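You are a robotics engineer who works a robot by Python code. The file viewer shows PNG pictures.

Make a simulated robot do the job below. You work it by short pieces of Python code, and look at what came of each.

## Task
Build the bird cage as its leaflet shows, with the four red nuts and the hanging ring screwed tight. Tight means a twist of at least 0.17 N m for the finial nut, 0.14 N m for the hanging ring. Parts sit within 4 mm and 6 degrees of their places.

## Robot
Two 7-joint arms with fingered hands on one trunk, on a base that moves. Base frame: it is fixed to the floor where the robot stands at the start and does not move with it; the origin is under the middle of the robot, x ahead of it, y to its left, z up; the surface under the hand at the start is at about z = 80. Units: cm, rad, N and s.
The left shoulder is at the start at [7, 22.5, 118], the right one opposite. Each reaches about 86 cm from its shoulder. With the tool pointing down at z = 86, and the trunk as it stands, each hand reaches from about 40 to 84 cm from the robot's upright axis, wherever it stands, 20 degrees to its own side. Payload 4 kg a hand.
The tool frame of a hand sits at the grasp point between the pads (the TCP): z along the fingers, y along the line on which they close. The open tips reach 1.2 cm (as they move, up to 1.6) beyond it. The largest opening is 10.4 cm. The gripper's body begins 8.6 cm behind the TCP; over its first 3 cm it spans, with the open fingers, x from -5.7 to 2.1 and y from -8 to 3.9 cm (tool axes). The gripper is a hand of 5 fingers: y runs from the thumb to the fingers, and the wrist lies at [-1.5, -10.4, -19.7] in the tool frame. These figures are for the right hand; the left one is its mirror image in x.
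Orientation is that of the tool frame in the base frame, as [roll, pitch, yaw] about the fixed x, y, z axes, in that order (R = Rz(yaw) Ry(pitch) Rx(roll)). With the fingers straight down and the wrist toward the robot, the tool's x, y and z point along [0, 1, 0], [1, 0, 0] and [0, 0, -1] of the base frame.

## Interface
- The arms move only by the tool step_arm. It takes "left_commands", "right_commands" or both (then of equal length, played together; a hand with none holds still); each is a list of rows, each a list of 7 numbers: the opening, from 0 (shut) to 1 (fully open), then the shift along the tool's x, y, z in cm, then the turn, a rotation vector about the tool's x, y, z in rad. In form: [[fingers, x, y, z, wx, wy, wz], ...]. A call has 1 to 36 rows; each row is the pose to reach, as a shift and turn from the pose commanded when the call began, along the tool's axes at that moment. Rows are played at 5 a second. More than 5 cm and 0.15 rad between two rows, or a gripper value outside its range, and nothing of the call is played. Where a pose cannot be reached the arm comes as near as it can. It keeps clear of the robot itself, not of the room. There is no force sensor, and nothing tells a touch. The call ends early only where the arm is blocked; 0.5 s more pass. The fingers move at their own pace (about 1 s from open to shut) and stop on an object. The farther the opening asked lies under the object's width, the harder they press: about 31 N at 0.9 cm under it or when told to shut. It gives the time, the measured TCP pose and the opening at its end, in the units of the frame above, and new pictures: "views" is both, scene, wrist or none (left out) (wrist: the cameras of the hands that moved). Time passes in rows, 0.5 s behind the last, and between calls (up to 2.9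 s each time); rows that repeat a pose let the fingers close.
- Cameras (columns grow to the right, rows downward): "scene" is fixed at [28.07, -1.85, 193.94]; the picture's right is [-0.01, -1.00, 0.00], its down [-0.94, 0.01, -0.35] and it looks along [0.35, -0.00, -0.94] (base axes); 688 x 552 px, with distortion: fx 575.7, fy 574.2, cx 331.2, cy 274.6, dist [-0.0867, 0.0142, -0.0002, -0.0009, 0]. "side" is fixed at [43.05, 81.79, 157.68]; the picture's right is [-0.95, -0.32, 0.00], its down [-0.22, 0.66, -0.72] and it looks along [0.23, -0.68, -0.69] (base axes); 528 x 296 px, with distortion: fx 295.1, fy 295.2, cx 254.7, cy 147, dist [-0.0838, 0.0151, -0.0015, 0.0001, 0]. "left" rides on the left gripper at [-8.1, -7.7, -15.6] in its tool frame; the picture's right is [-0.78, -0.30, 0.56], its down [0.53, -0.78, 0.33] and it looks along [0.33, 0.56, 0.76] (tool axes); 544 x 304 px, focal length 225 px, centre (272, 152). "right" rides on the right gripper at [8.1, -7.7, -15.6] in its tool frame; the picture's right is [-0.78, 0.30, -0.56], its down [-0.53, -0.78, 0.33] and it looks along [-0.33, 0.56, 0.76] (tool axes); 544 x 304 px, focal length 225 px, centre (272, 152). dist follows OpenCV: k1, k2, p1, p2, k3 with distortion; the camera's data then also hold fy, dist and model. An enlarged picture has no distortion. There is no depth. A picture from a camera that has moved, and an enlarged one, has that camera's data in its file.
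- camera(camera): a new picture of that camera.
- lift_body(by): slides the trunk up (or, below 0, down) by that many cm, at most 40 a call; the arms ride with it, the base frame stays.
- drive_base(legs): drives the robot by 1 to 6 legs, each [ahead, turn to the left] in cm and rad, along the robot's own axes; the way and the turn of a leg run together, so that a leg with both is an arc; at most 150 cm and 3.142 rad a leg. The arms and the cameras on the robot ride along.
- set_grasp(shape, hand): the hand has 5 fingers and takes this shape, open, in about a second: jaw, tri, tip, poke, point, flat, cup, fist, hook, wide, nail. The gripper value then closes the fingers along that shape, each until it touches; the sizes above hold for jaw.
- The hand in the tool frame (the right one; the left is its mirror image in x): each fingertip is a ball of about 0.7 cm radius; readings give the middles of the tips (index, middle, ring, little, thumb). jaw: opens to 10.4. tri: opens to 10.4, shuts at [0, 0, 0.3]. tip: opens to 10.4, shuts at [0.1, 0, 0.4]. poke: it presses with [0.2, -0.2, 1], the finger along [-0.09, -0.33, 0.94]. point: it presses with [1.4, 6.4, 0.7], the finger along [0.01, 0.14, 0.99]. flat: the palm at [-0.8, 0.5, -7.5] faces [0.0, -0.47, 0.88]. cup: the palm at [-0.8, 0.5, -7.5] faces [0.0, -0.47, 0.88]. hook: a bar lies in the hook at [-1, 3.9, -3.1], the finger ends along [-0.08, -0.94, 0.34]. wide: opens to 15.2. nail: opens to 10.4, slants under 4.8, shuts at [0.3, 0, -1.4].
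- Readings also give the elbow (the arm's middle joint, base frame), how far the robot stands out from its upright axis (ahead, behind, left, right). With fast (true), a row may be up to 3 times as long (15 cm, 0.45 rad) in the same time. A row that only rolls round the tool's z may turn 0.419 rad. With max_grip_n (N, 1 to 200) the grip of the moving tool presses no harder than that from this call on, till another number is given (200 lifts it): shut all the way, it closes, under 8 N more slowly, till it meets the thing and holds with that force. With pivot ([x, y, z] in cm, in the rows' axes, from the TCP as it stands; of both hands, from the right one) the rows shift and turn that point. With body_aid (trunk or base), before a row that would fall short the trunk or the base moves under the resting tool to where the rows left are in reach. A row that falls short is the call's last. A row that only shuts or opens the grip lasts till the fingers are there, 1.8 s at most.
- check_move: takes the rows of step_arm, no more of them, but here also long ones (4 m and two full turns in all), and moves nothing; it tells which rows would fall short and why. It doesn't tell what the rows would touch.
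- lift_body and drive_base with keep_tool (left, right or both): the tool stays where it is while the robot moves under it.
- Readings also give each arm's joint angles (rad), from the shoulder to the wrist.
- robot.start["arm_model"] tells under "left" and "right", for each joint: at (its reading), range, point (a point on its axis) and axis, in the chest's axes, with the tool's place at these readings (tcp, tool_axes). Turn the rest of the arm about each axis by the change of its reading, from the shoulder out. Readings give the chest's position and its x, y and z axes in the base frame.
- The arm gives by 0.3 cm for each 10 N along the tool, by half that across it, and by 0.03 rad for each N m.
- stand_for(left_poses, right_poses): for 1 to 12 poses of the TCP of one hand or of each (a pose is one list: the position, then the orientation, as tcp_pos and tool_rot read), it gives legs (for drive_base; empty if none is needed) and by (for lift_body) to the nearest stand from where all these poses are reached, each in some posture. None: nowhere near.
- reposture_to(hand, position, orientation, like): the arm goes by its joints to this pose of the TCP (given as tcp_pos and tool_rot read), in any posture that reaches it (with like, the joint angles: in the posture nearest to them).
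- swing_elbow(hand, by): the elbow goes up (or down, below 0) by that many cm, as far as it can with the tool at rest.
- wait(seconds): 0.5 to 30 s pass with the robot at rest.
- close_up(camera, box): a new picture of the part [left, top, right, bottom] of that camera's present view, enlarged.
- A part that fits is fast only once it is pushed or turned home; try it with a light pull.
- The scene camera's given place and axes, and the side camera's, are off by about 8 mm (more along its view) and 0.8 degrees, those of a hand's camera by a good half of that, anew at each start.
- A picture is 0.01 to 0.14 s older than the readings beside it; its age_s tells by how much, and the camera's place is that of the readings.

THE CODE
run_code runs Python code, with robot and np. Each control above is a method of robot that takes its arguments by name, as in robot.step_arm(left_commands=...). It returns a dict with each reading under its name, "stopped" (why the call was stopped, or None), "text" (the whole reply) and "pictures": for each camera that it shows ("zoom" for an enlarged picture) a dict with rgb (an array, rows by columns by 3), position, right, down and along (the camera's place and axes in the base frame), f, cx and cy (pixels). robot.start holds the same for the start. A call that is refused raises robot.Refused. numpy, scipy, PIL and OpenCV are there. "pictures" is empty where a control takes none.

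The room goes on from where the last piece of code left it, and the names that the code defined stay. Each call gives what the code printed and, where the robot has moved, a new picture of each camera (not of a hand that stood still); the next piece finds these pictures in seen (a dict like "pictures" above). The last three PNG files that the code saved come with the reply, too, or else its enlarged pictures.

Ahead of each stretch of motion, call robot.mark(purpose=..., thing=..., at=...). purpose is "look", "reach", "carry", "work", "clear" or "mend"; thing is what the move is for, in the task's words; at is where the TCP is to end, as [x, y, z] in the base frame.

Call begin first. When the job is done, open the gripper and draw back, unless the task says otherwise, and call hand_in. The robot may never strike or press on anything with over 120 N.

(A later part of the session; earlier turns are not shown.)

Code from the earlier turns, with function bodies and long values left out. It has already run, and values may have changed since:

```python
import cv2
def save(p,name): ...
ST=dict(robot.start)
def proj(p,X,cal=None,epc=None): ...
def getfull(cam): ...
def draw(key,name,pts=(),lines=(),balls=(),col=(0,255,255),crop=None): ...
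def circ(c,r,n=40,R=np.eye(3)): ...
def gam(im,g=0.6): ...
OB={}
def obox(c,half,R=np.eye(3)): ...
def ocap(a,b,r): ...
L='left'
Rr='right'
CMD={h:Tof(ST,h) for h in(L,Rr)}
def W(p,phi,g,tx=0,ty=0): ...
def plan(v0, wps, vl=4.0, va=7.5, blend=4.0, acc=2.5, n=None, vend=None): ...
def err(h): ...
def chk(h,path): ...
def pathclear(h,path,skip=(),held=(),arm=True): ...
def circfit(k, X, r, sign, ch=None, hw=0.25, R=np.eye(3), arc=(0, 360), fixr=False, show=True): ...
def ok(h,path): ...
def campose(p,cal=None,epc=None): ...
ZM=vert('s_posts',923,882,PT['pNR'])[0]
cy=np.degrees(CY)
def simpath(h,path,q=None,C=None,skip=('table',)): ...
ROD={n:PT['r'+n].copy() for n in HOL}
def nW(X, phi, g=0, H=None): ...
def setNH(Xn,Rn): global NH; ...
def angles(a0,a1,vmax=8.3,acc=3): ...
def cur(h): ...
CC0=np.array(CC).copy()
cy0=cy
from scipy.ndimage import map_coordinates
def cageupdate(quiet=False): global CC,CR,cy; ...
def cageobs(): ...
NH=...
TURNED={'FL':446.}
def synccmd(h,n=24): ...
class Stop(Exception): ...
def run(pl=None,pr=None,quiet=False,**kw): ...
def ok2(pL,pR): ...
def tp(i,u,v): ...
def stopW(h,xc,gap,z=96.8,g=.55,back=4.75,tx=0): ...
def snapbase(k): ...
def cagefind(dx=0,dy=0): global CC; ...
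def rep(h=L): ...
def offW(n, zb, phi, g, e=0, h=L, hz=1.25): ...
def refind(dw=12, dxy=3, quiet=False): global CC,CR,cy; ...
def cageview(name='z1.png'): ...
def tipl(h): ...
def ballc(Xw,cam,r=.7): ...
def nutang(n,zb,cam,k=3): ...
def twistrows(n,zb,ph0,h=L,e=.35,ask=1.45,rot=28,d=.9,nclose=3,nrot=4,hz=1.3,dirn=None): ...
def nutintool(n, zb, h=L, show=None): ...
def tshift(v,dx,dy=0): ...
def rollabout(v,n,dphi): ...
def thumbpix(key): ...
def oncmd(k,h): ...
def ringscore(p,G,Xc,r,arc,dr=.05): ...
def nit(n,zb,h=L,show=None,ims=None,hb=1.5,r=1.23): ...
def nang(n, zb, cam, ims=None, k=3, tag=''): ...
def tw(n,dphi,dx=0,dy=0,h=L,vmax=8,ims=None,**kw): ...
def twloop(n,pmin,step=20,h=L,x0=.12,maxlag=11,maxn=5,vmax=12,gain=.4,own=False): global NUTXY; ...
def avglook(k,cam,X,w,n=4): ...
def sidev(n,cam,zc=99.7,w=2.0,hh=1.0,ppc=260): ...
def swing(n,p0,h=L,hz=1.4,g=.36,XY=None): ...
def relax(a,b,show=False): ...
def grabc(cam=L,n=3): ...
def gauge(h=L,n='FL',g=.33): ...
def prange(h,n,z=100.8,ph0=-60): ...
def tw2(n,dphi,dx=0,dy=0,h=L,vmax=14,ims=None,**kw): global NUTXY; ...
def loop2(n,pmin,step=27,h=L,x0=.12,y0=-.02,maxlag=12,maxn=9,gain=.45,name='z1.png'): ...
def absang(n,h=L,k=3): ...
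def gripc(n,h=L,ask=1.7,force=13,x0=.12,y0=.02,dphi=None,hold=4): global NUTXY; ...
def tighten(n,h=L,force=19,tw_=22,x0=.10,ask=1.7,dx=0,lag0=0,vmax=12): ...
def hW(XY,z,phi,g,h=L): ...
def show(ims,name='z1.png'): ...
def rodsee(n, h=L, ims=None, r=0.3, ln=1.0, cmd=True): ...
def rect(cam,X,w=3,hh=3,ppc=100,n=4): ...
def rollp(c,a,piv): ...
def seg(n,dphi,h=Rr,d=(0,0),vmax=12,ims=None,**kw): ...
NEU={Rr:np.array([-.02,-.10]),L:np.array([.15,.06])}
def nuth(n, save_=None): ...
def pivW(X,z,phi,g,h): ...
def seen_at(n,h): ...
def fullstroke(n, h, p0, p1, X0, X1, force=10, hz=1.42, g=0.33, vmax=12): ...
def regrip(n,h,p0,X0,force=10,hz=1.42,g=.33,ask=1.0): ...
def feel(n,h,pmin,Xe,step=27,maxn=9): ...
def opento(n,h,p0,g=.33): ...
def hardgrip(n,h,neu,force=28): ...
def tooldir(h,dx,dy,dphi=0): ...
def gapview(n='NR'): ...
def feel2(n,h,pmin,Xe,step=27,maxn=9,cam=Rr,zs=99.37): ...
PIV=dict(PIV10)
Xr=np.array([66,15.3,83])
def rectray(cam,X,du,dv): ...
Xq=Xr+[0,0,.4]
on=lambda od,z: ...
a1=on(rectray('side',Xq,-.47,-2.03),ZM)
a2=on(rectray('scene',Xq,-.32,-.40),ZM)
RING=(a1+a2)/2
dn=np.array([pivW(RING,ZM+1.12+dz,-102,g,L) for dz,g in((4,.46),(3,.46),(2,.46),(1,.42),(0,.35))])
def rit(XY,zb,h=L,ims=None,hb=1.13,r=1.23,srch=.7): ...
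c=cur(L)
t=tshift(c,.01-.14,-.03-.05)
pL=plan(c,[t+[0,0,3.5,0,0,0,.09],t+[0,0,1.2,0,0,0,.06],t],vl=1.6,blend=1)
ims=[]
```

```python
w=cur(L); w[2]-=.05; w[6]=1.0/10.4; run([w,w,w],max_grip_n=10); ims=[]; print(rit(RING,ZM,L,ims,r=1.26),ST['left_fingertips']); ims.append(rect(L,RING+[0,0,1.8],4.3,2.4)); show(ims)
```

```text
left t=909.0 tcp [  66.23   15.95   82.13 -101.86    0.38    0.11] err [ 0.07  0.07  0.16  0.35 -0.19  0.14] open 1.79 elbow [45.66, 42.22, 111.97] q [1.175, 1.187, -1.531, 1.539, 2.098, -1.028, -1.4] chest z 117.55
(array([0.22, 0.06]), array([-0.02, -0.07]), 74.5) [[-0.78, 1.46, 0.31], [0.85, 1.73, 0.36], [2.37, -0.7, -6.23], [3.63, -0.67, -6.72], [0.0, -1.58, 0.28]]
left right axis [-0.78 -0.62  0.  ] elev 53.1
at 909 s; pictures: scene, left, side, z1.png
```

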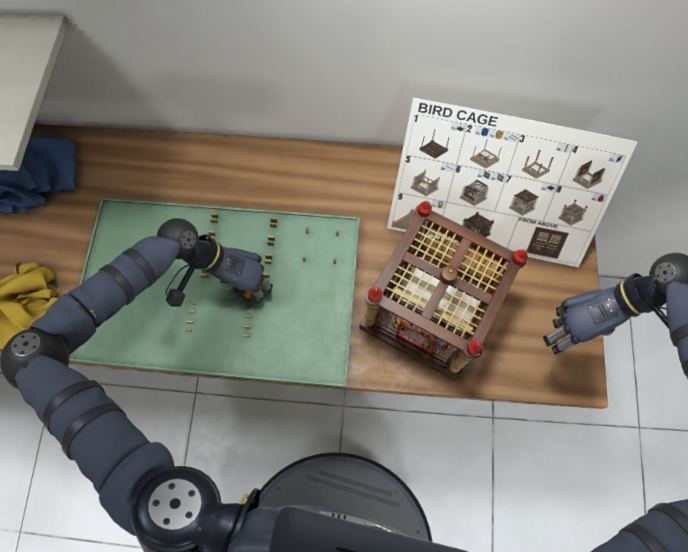

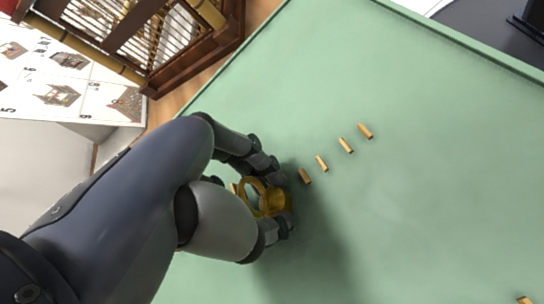

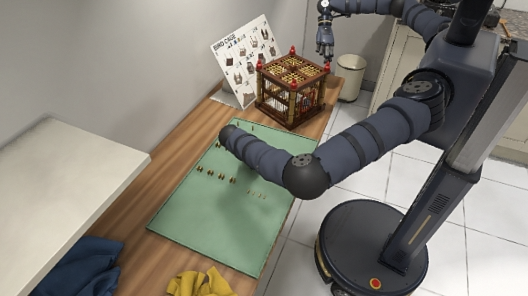

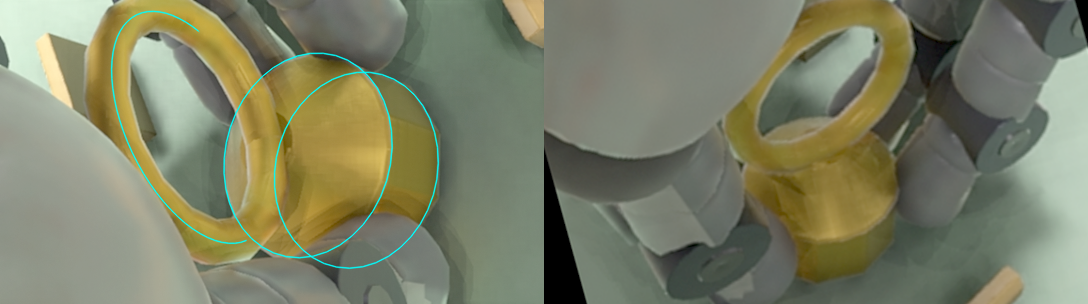

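```python
Xn=(CMD[L]@[.03,-.06,0,1])[:3]; Xn[2]=ZM-.13; setNH(Xn,np.eye(3)); OB.pop('ring'); cageobs()
robot.mark(purpose='carry',thing='hanging ring',at=[float(x) for x in nW([*ROD['C'][:2],101.7],-55)[:3].round(1)])
c=cur(L); run(np.array([c+[0,0,dz,0,0,0,0] for dz in(.4,1.1,1.8)])); Xn=(CMD[L]@NH)[:3,3]; ims=[]; print(rit(Xn,Xn[2],L,ims,r=1.26),ST['left_fingertips']); ims.append(rect(L,Xn+[0,0,1.8],4.3,2.4)); show(ims)
```

```text
nut in tool [ 0.03 -0.06  1.22] [ 0.  0. -1.]
left t=910.1 tcp [  66.21   15.89   83.92 -101.97    0.38    0.11] err [ 0.05  0.01  0.15  0.35 -0.19  0.03] open 1.76 elbow [45.31, 42.8, 112.74] q [1.201, 1.206, -1.513, 1.569, 2.091, -1.059, -1.365] chest z 117.55
(array([0.3 , 0.15]), array([0.01, 0.04]), 71.5) [[-0.92, 1.53, 0.46], [0.85, 1.73, 0.36], [2.47, -0.4, -6.59], [3.76, -0.51, -7.16], [0.0, -1.58, 0.28]]
left right axis [-0.78 -0.62  0.  ] elev 53.8
at 910 s; pictures: scene, left, side, z1.png
```

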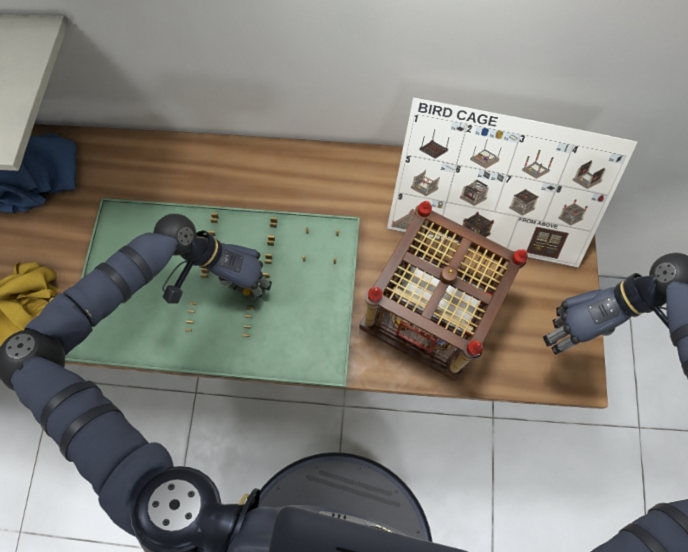

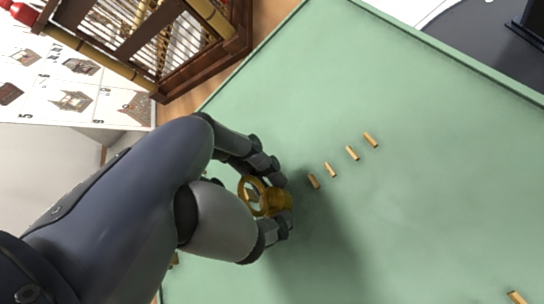

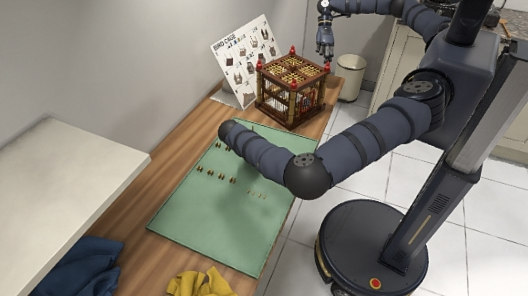

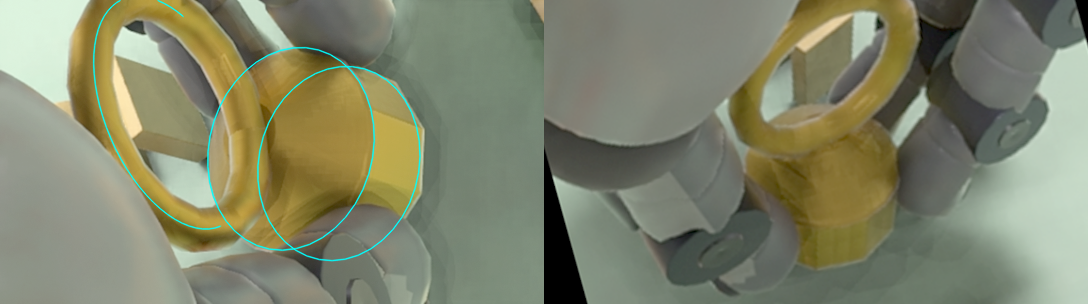

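```python
NH[2,3]=1.12; c=cur(L); top=nW(ROD['C']+[0,0,2.6],-55,g=c[6]); print(top.round(2))
pL=plan(c,[c+[0,0,6,0,0,0,0],W([67,2,105],-85,c[6]),W([66,-12,109],-66,c[6]),W([*top[:2]+[.3,1.5],108],-56,c[6]),top],blend=[3,7,7,2],vl=3.2,va=7)
pathclear(L,pL[2:-1],skip=['table'],held=[(NH[:3,3]-[0,0,1.2],1.3)]); print(simpath(L,pL))
if ok(L,pL): run(pL); cageupdate(); print(ST['left_fingertips'])
ims=[]; Xn=(CMD[L]@NH)[:3,3]; q=rit(Xn,Xn[2],L,ims,r=1.26); print(q); print(rodsee('C',L,ims),ROD['C']); show(ims)
save(np.hstack([rect(Rr,ROD['C']+[0,0,2.2],3,4.5),rect('side',ROD['C']+[0,0,2.2],3,4.5,n=8)]),'z2.png')
```

```text
[ 62.82 -21.72 106.22 -55.     0.     0.     0.1 ]
rows 16 hand (3.1, 'knob', 32, 15) arm (17.5, 'cnutNL', 2, 15) held (2.9, 'knob', 0, 15)
(array([ 1.661,  0.377, -1.43 ,  1.669,  1.276, -1.221,  0.686]), (np.float64(0.75), 4, 10), np.float64(0.0), np.float64(0.15))
left t=914.3 tcp [ 62.72 -21.76 106.15 -55.22  -0.15   0.  ] err [-0.1  -0.04 -0.07 -0.12 -0.08 -0.22] open 1.66 elbow [56.5, 18.85, 124.71] q [1.785, 0.382, -1.602, 1.67, 1.361, -1.086, 0.724] chest z 117.98
cage step [ 0.   -0.    0.02] total [2.14 1.28] -19.11 score 10.7
[[-0.83, 1.44, 0.41], [0.85, 1.73, 0.36], [2.56, -0.44, -6.53], [3.76, -0.51, -7.16], [0.0, -1.58, 0.28]]
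(array([0.28, 0.13]), array([-0.08, -0.07]), 118.0)
(array([ 0.04, -0.03,  3.72]), array([ 62.84, -21.67, 102.5 ]), np.float64(0.94)) [ 62.814 -21.658 102.505]
right right axis [ 0.9  -0.44  0.  ] elev 9.3
side right axis [-0.98 -0.19  0.  ] elev 26.8
at 914 s; pictures: scene, left, side, z1.png, z2.png
```

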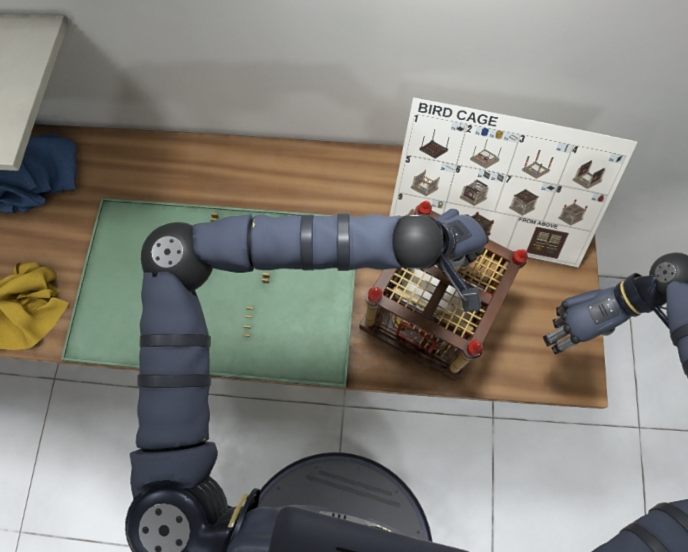

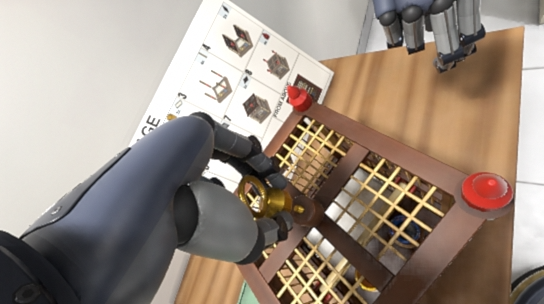

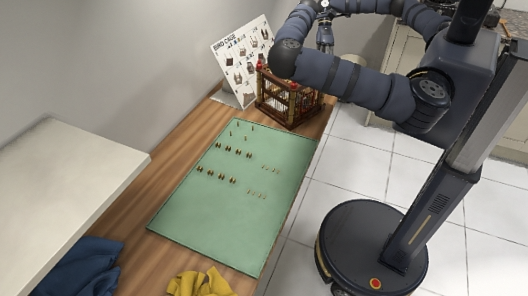

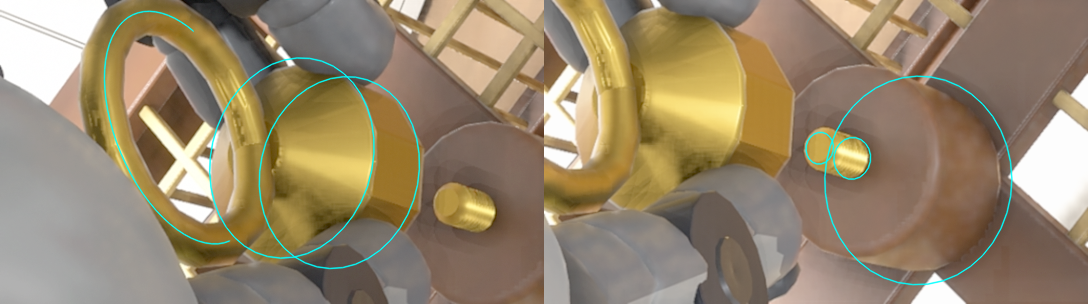

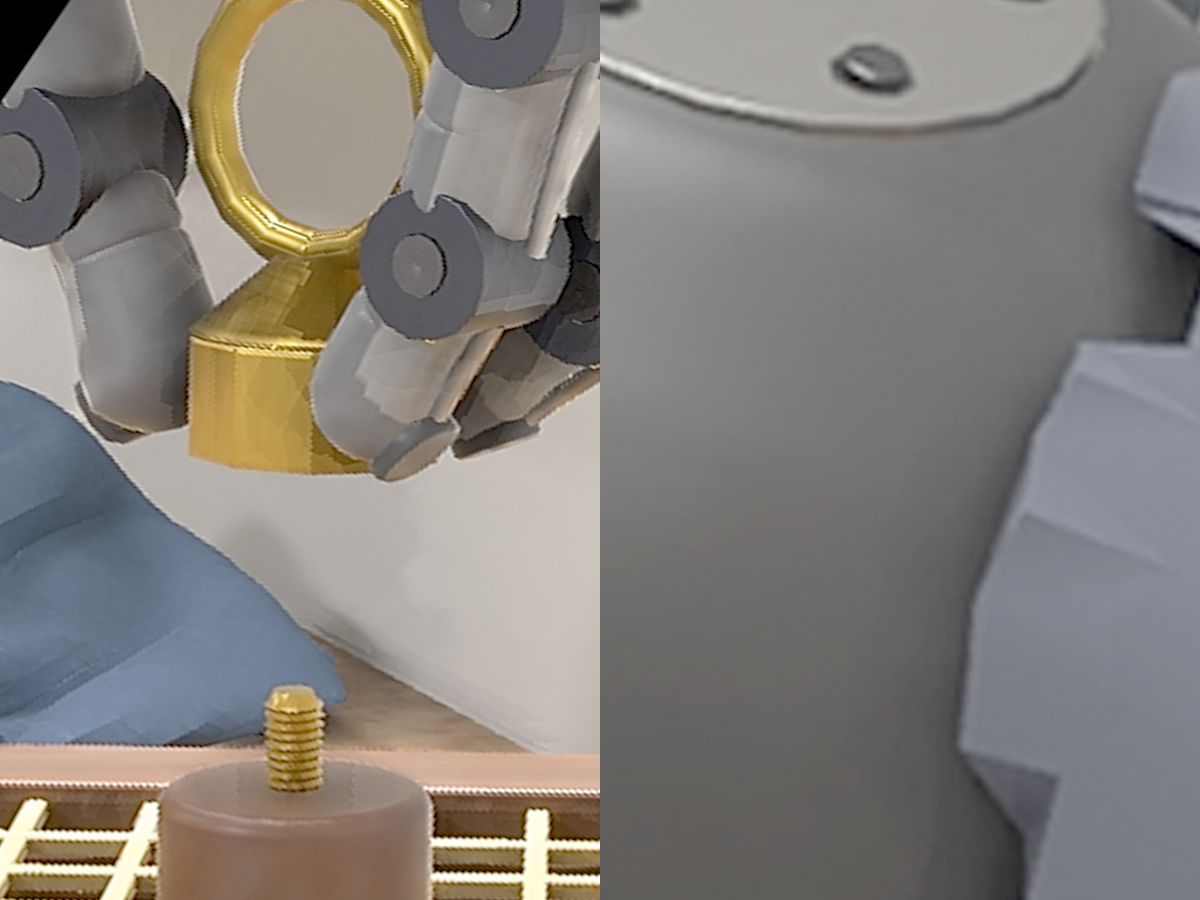

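```python
c=cur(L); t=c+[-.24,-.01,-2.05,0,0,0,0]; run(plan(c,[t],vl=1,n=4))
ims=[]; Xn=(CMD[L]@NH)[:3,3]; q=rit(Xn,Xn[2],L,ims,r=1.26); print(q)
avglook('dd',L,np.r_[ROD['C'][:2],101.8],6,3); p=oncmd('dd',L); p['rgb']=gam(p['rgb'],.55); ims.append(draw('dd',None,lines=[circ(np.r_[Xn[:2],101.6],1.3,40)])); show(ims)
save(rect(Rr,ROD['C']+[0,0,1.5],3,3.5),'z2.png')
```

```text
left t=915.3 tcp [ 62.66 -21.88 104.16 -55.22  -0.15   0.  ] err [ 0.08 -0.15 -0.01 -0.12 -0.08 -0.22] open 1.66 elbow [56.6, 18.96, 123.56] q [1.754, 0.386, -1.62, 1.693, 1.314, -1.065, 0.752] chest z 117.98
(array([0.28, 0.11]), array([-0.09, -0.08]), 117.5)
right right axis [ 0.9  -0.44  0.  ] elev 10.3
at 915 s; pictures: scene, left, side, z1.png, z2.png
```

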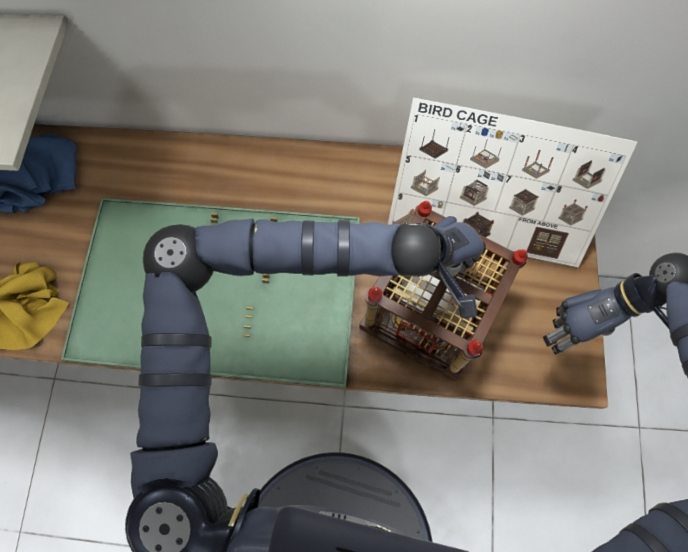

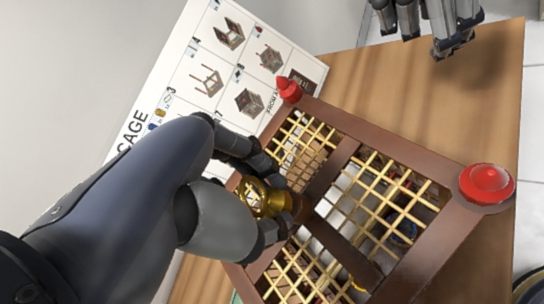

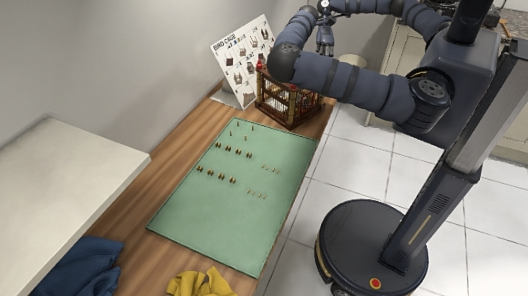

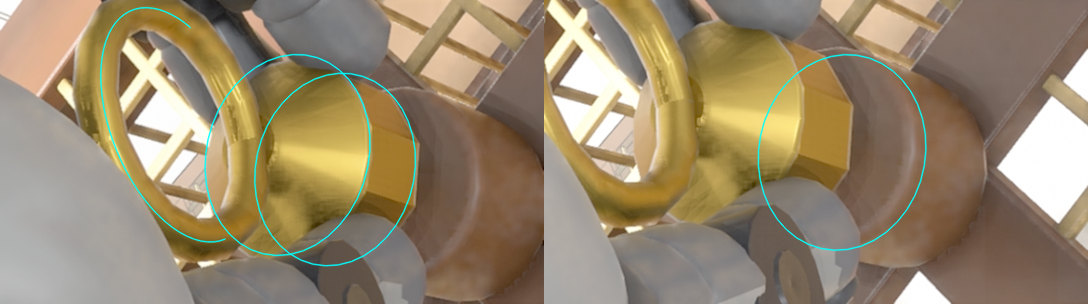

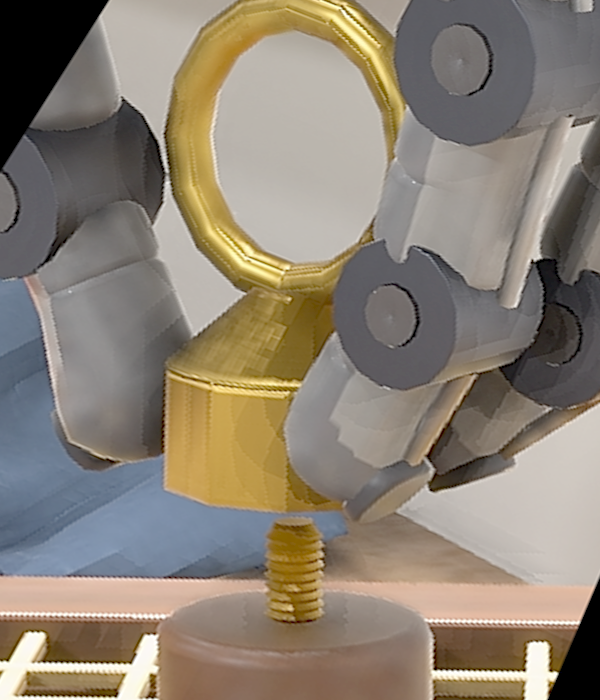

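```python
c=cur(L); pL=np.array([c+[.04,-.01,-dz,0,0,0,0] for dz in(.14,.33,.52,.72,.9)]); run(pL); print(ST['left_fingertips'])
Xn=(CMD[L]@NH)[:3,3]; print(rit(Xn,Xn[2],L,r=1.26),Xn); save(rect(Rr,ROD['C']+[0,0,1.5],3,3.5),'z2.png')
```

```text
left t=916.6 tcp [ 62.59 -21.81 103.3  -54.88   0.09   0.23] err [-0.03 -0.07  0.03  0.21 -0.14  0.12] open 1.41 elbow [56.71, 18.66, 122.97] q [1.74, 0.382, -1.628, 1.691, 1.299, -1.061, 0.763] chest z 117.89
[[-0.8, 1.22, 0.2], [0.92, 1.51, 0.36], [2.56, -0.44, -6.53], [3.76, -0.51, -7.16], [-0.17, -1.14, 0.15]]
(array([-0.19, -0.39]), array([ 0.15, -0.06]), -4.0) [ 62.612 -21.678 102.155]
right right axis [ 0.9  -0.44  0.  ] elev 10.4
at 917 s; pictures: scene, left, side, z2.png
```

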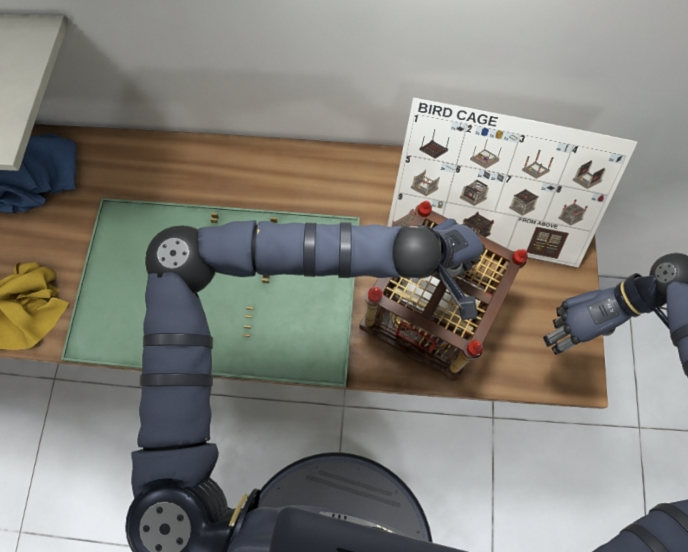

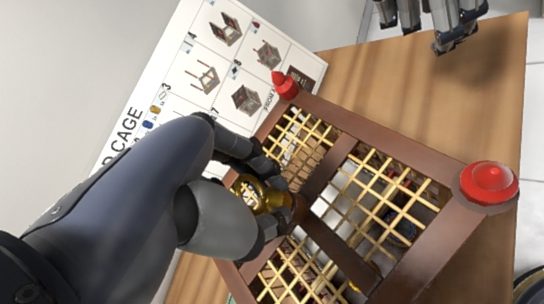

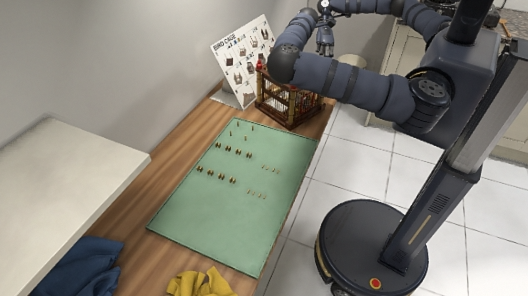

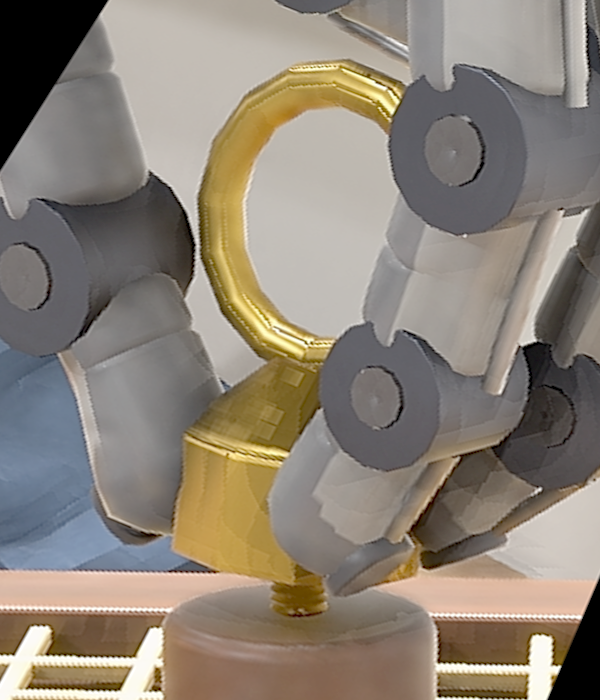

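```python
v=cur(L); v[6]=.31; robot.mark(purpose='mend',thing='hanging ring',at=[float(x) for x in v[:3].round(1)]); run([v]); cageupdate()
ims=[]; print(rit(Xn,102.05,L,ims,r=1.26)); show(ims); save(rect(Rr,ROD['C']+[0,0,1.5],3,3.5),'z2.png')
```

```text
left t=918.0 tcp [ 62.61 -21.85 103.3  -54.88   0.09   0.23] err [-0.01 -0.11  0.03  0.21 -0.14  0.12] open 3.03 elbow [56.71, 18.66, 122.97] q [1.74, 0.382, -1.628, 1.691, 1.299, -1.061, 0.761] chest z 117.89
cage step [ 0.01 -0.    0.  ] total [2.15 1.27] -19.11 score 9.1
(array([0.14, 0.05]), array([-0.06, -0.12]), 115.0)
right right axis [ 0.9  -0.44  0.  ] elev 10.4
at 918 s; pictures: scene, left, side, z1.png, z2.png
```

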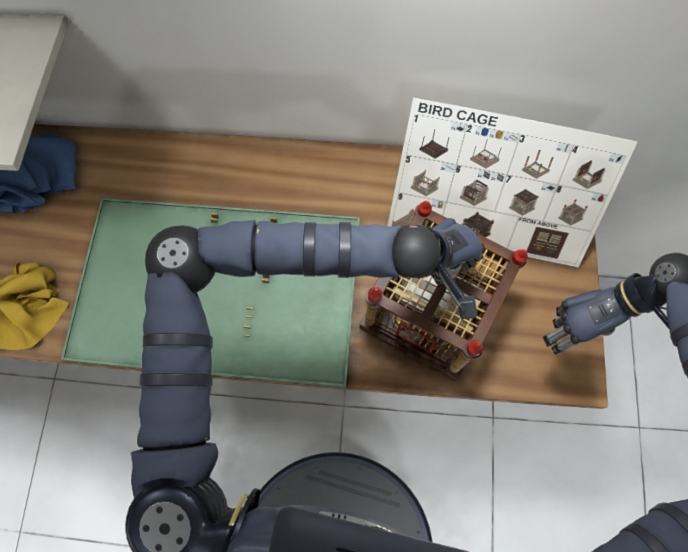

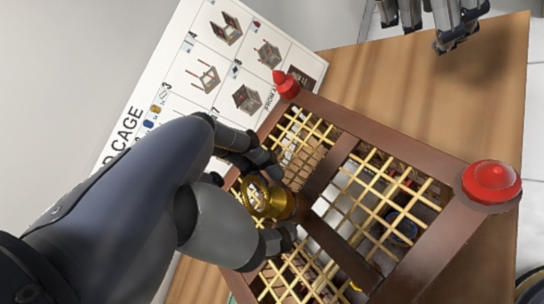

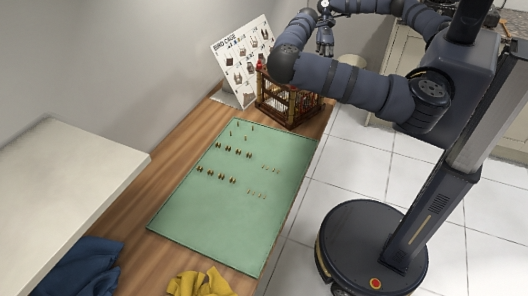

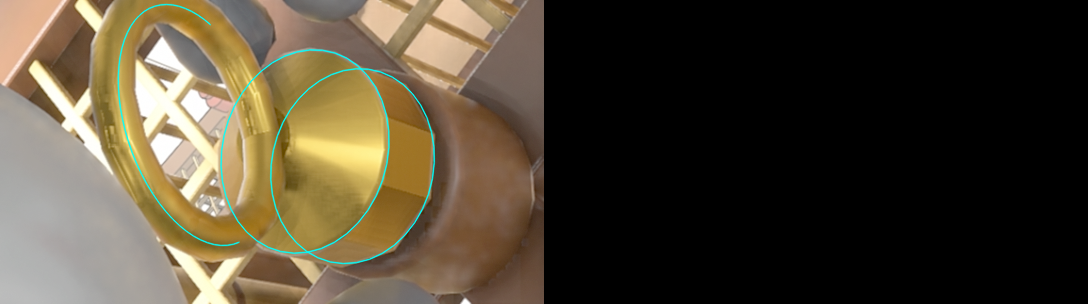

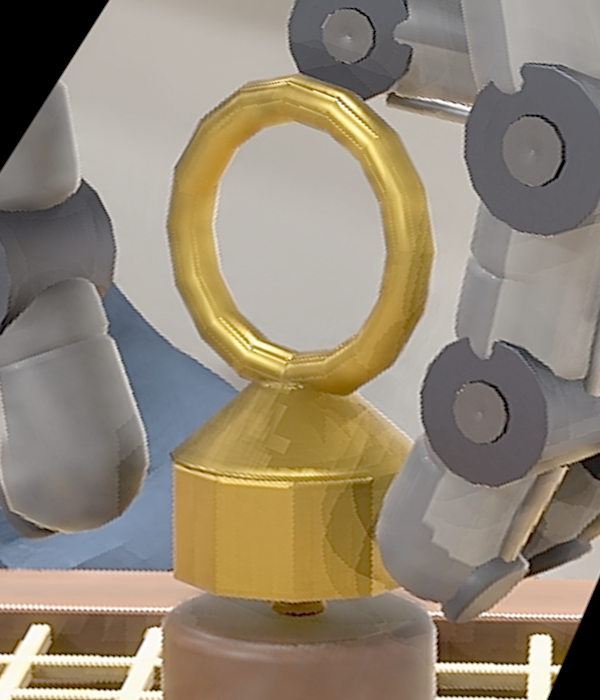

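```python
robot.mark(purpose='work',thing='hanging ring',at=[float(x) for x in cur(L)[:3].round(1)])
zb=102.05; PIV[L]=(.15,.08); NEU[L]=np.array([.19,.05]); HZ=1.02
def seenring(h=L,ims=None):
    q=rit(ROD['C'],zb,h,ims,r=1.26,srch=.45); return (CMD[h]@[*(q[0]-NEU[h]+PIV[h]),0,1])[:2],q
X0,q=seenring(); print(q,X0); w=pivW(X0,zb+HZ,cur(L)[3],1/10.4,L); o=w.copy(); o[6]=.31; run([o,w,w],max_grip_n=10); ims=[]; print(seenring(L,ims)[1],ST['left_fingertips']); a=rect(Rr,ROD['C']+[0,0,1.5],3,3.5)
st=np.array([pivW(X0,zb+HZ,a,.33,L) for a in np.arange(-55,-171,-5)]); print(ok(L,st)); save(a,'z2.png'); show(ims)
```

```text
(array([0.14, 0.05]), array([-0.06, -0.12]), 115.0) [ 62.75  -21.752]
left t=919.7 tcp [ 62.74 -21.82 103.03 -54.88   0.09   0.23] err [ 0.16 -0.05 -0.04  0.21 -0.14  0.12] open 1.67 elbow [57.13, 18.44, 123.21] q [1.737, 0.382, -1.63, 1.693, 1.292, -1.058, 0.764] chest z 117.94
(array([0.19, 0.01]), array([-0.05, -0.11]), 118.5) [[-0.9, 1.37, 0.47], [0.9, 1.67, 0.43], [2.49, -0.66, -6.21], [3.6, -0.71, -6.74], [-0.05, -1.72, 0.28]]
right right axis [ 0.9  -0.44  0.  ] elev 10.5
True
at 920 s; pictures: scene, left, side, z2.png, z1.png
```

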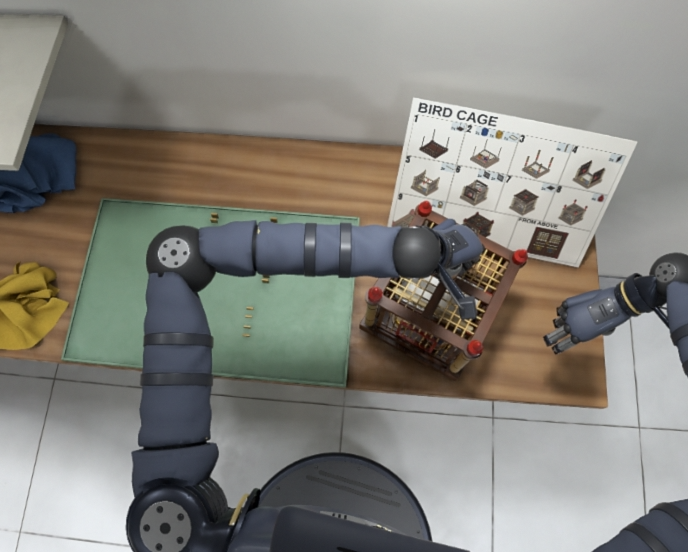

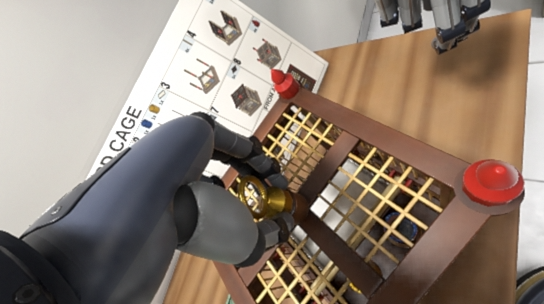

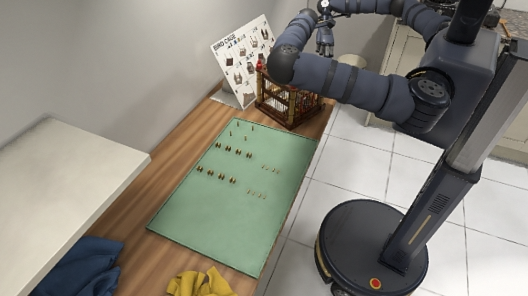

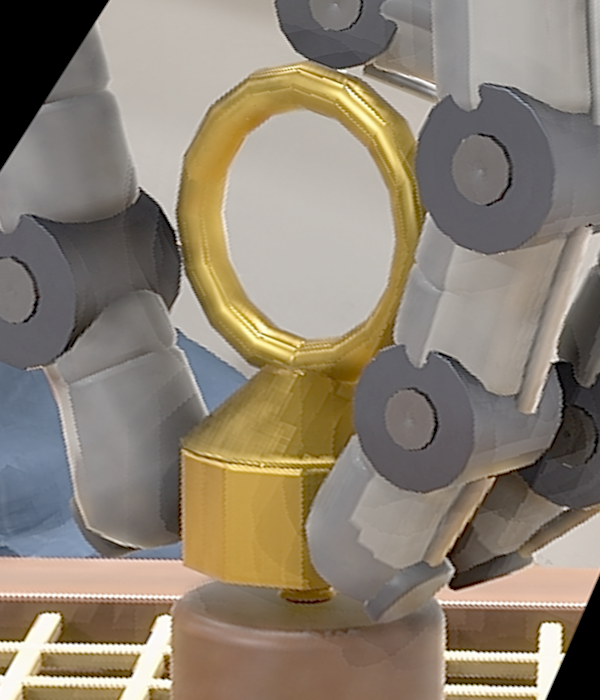

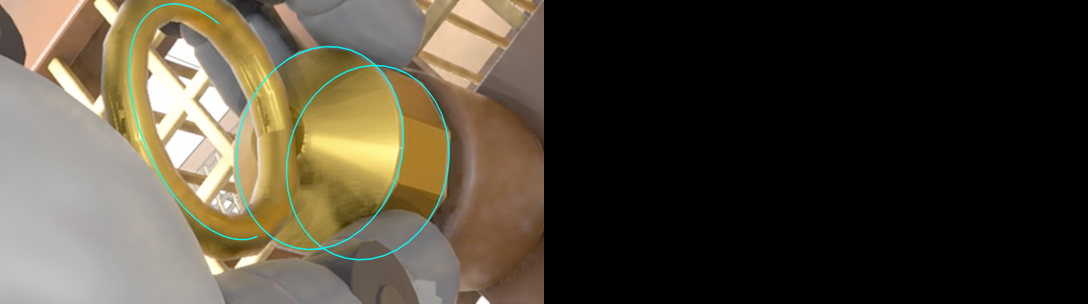

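```python
c=cur(L); A=angles(0,-114,8.3); pL=np.array([rollp(c,a,PIV[L])+[0,0,-.06*min(1,(i+1)/2),0,0,0,0] for i,a in enumerate(A)]); o=pL[-1].copy(); o[6]=.33
run(np.vstack([pL,o])); cageupdate(); ims=[]; X1,q=seenring(L,ims); print(q,X1,X0); TURNED['C']=114
def ringview(): return rect(Rr,ROD['C']+[0,0,-.4],2.72,1.52)
ims.append(ringview()); show(ims)
```

```text
left t=924.6 tcp [  62.74  -21.65  102.98 -168.95    0.03   -0.06] err [-0.06 -0.06 -0.03  0.06 -0.02  0.05] open 3.34 elbow [53.37, 2.86, 120.14] q [1.646, -0.108, -1.527, 0.536, 2.192, -1.892, -1.873] chest z 117.68
cage step [-0.02  0.01  0.  ] total [2.13 1.29] -19.11 score 11.4
(array([ 0.25, -0.12]), array([-0.07,  0.05]), 6.0) [ 62.928 -21.779] [ 62.75  -21.752]
right right axis [ 0.9  -0.44  0.  ] elev 13.4
at 925 s; pictures: scene, left, side, z1.png
```

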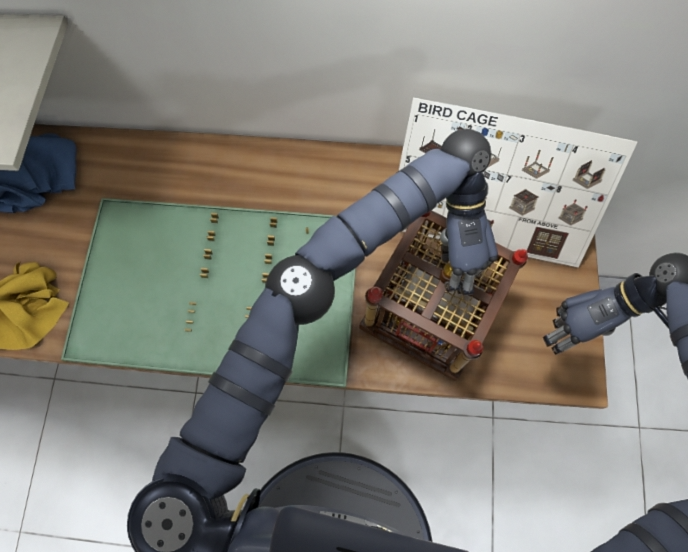

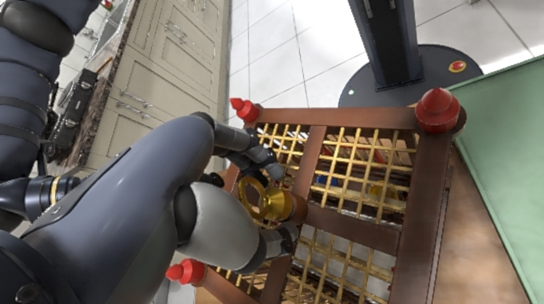

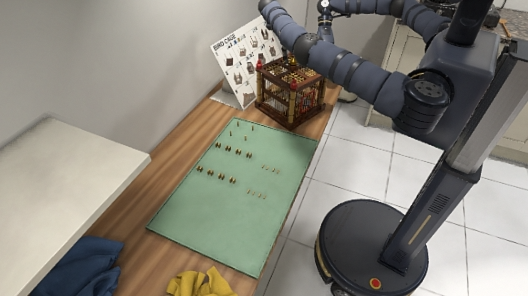

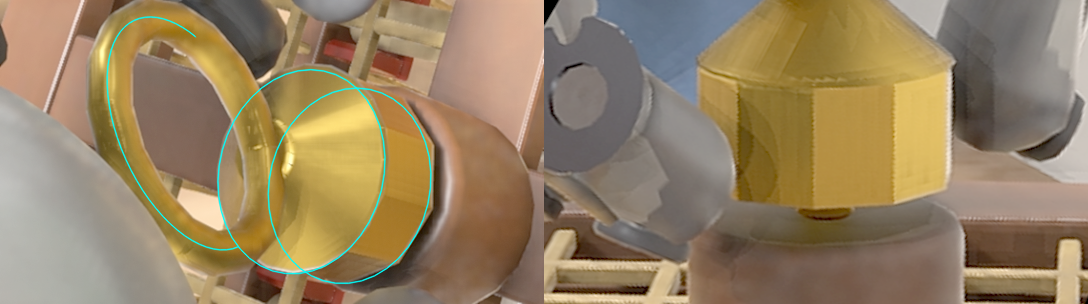

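```python
zb=102.02; c=cur(L); P0,P1=72,-169
A=np.array([pivW(X1+(X0-X1)*min(1,(a-P1)/114),zb+HZ-.03,a,.33,L) for a in np.r_[c[3],angles(c[3],P0,16,2.5)]]); pathclear(L,A,skip=['knob'])
if ok(L,A): run(A)
ims=[]; Xs,q=seenring(L,ims); print(q,Xs,X0,X1); ims.append(ringview()); show(ims)
```

```text
rows 18 hand (2.5, 'roof', 32, 0) arm (13.0, 'cnutNL', 5, 0) held (99,)
left t=928.7 tcp [ 62.93 -21.95 102.99  72.26  -0.21  -0.06] err [ 0.06 -0.08 -0.02  0.18 -0.12  0.26] open 3.35 elbow [49.67, -1.3, 125.44] q [1.84, -0.279, -1.901, 0.848, 1.691, -2.011, 2.56] chest z 117.76
(array([-0.  ,  0.02]), array([-0.07, -0.01]), 4.5) [ 62.921 -21.84 ] [ 62.75  -21.752] [ 62.928 -21.779]
right right axis [ 0.9  -0.44  0.  ] elev 13.5
at 929 s; pictures: scene, left, side, z1.png
```

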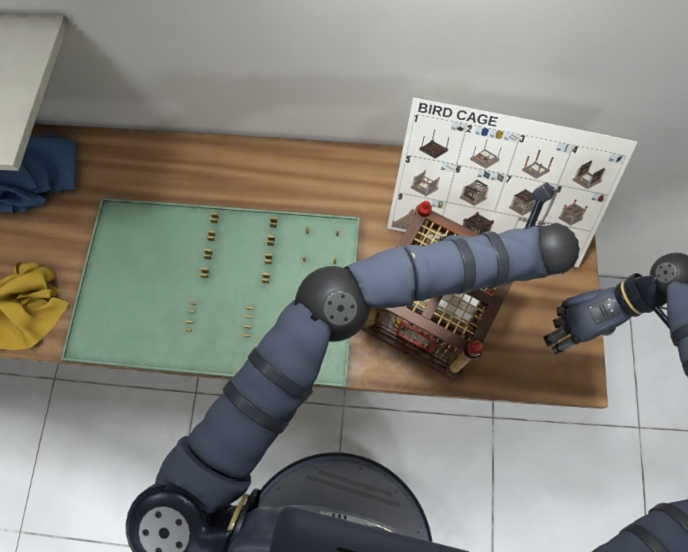

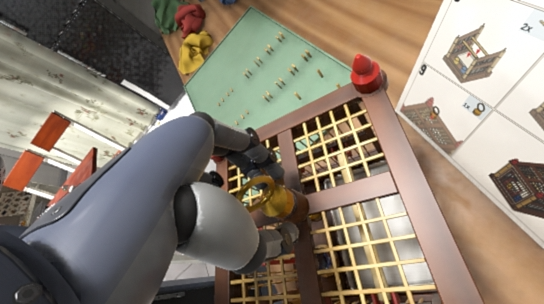

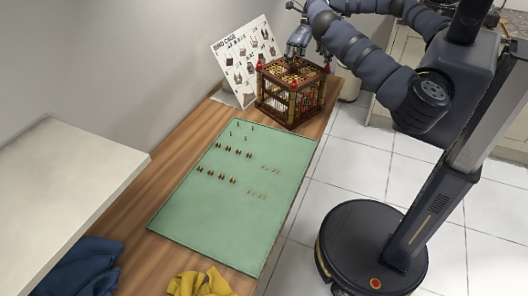

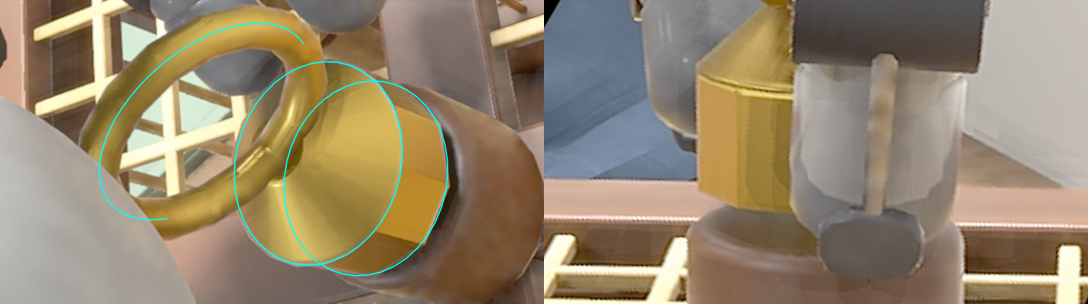

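```python
XT={72:Xs-ROD['C'][:2],-55:X0-ROD['C'][:2]+[.04,0],-169:X1-ROD['C'][:2]}
def XA(a): k=np.array(list(XT)); V=np.array(list(XT.values())); return ROD['C'][:2]+[np.polyval(np.polyfit(k,V[:,j],2),a) for j in(0,1)]
def ringstroke(first=False,p0=72,p1=-169,ims=None):
    global zb
    c=cur(L); z=zb+HZ-.035; gs=1/10.4
    A=np.array([pivW(XA(c[3]),z,c[3],.33,L)]+([] if first else [pivW(XA(a),z,a,.33,L) for a in angles(c[3],p0,16,2.5)])+[pivW(XA(p0),z,p0,gs,L)])
    B=np.array([pivW(XA(a),z,a,gs,L) for a in angles(p0,p1,12,2)]+[pivW(XA(p1),z,p1,.33,L)]); c0=ROD['C'].copy()
    if not ok(L,A): raise Stop('reach')
    run(A,quiet=True,max_grip_n=10); q0=seenring()[1]; e0=err(L)[:3].round(2)
    if not ok(L,B): raise Stop('reach')
    run(B,quiet=True); cageupdate(True); zb-=(p0-p1)/3600; X,q=seenring(); TURNED['C']+=p0-p1; XT[-169]=(XT[-169]+X-ROD['C'][:2])/2
    print('grip',q0,e0,'| end',q,'slip %.0f'%((q[2]-(q0[2]-(p0-p1))+90)%180-90),'turned',TURNED['C'],'cage',(CC-CC0)[:2].round(2),round(cy-cy0,2))
    if ims is not None: ims.append(ringview())
    return np.linalg.norm(ROD['C']-c0)<.2
ims=[]
if ringstroke(True,ims=ims): ringstroke(ims=ims)
show(ims)
```

```text
grip (array([0.24, 0.1 ]), array([-0.01,  0.08]), -2.5) [ 0.12 -0.02 -0.09] | end (array([0.19, 0.05]), array([-0.17, -0.05]), 133.0) slip 16 turned 355 cage [2.14 1.28] -19.11
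right right axis [ 0.9  -0.44  0.  ] elev 13.4
grip (array([0.21, 0.15]), array([-0.08,  0.01]), 134.0) [ 0.01 -0.1  -0.1 ] | end (array([0.28, 0.03]), array([-0.17, -0.08]), 85.5) slip 12 turned 596 cage [2.14 1.28] -19.11
right right axis [ 0.9  -0.44  0.  ] elev 13.5
at 947 s; pictures: scene, left, side, z1.png
```

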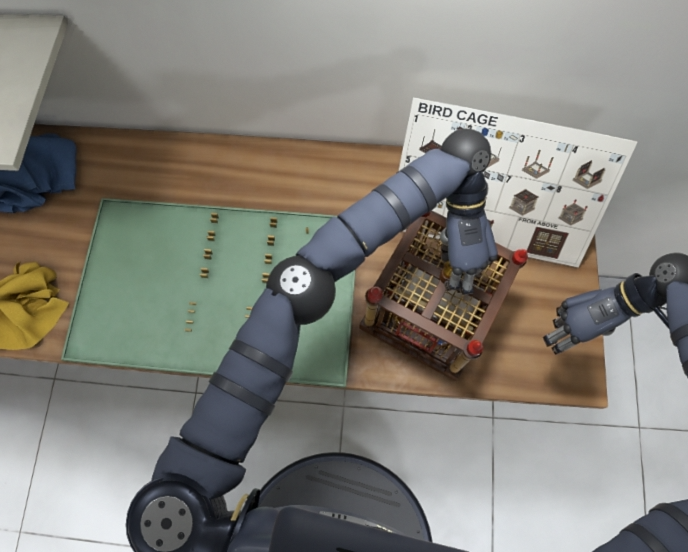

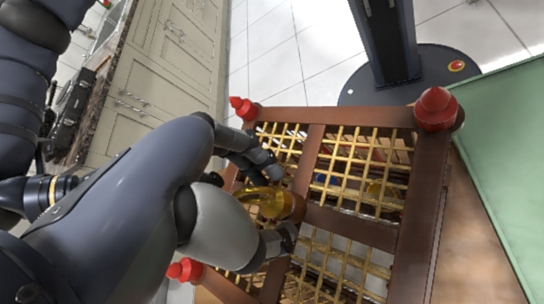

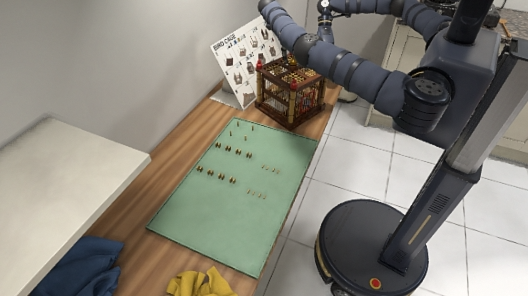

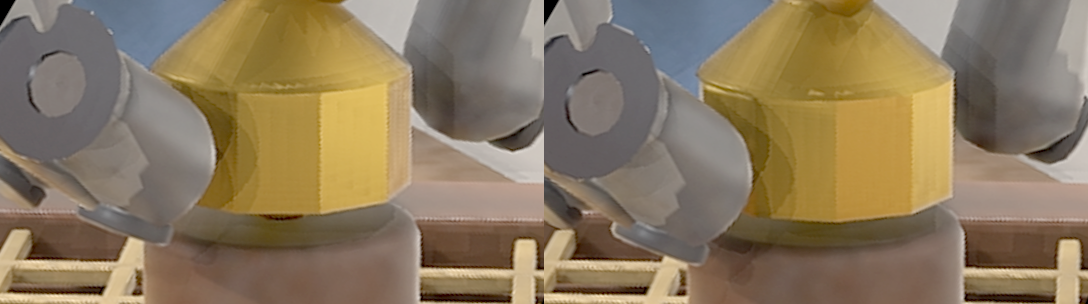

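```python
ims=[]
if ringstroke(ims=ims): ringstroke(ims=ims)
show(ims)
```

```text
grip (array([0.21, 0.  ]), array([-0.04, -0.03]), 87.5) [ 0.04  0.16 -0.03] | end (array([0.18, 0.09]), array([-0.07,  0.05]), 36.0) slip 10 turned 837 cage [2.14 1.28] -19.11
right right axis [ 0.9  -0.44  0.  ] elev 13.4
grip (array([0.25, 0.12]), array([-0.14, -0.05]), 44.0) [ 0.05 -0.12  0.07] | end (array([0.19, 0.03]), array([-0.14, -0.09]), 167.0) slip 4 turned 1078 cage [2.14 1.28] -19.11
right right axis [ 0.9  -0.44  0.  ] elev 13.4
at 969 s; pictures: scene, side, z1.png
```

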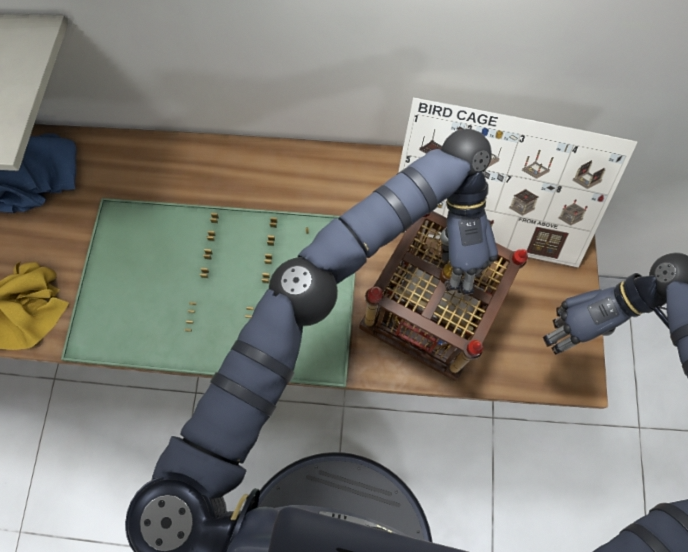

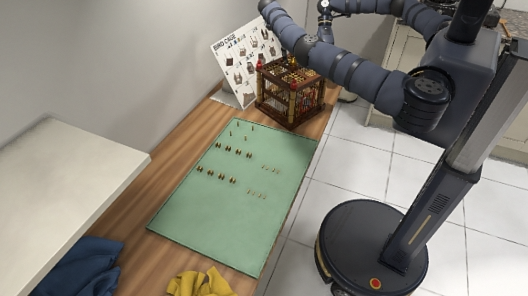

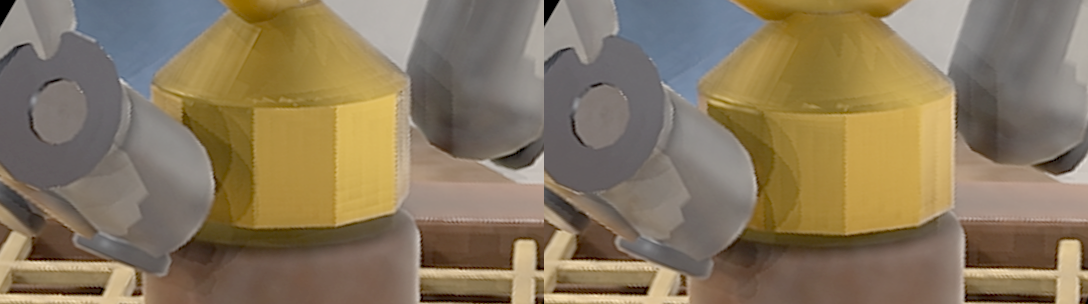

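```python
ims=[]; ringstroke(ims=ims); seenring(L,ims); show(ims); print(zb)
```

```text
grip (array([0.24, 0.35]), array([ 0.03, -0.15]), 94.5) [ 0.08 -0.08  0.01] | end (array([0.29, 0.07]), array([-0.17, -0.05]), 105.5) slip 72 turned 1319 cage [2.12 1.18] -19.09
right right axis [ 0.9  -0.44  0.  ] elev 13.5
101.68527777777777
at 980 s; pictures: scene, side, z1.png
```

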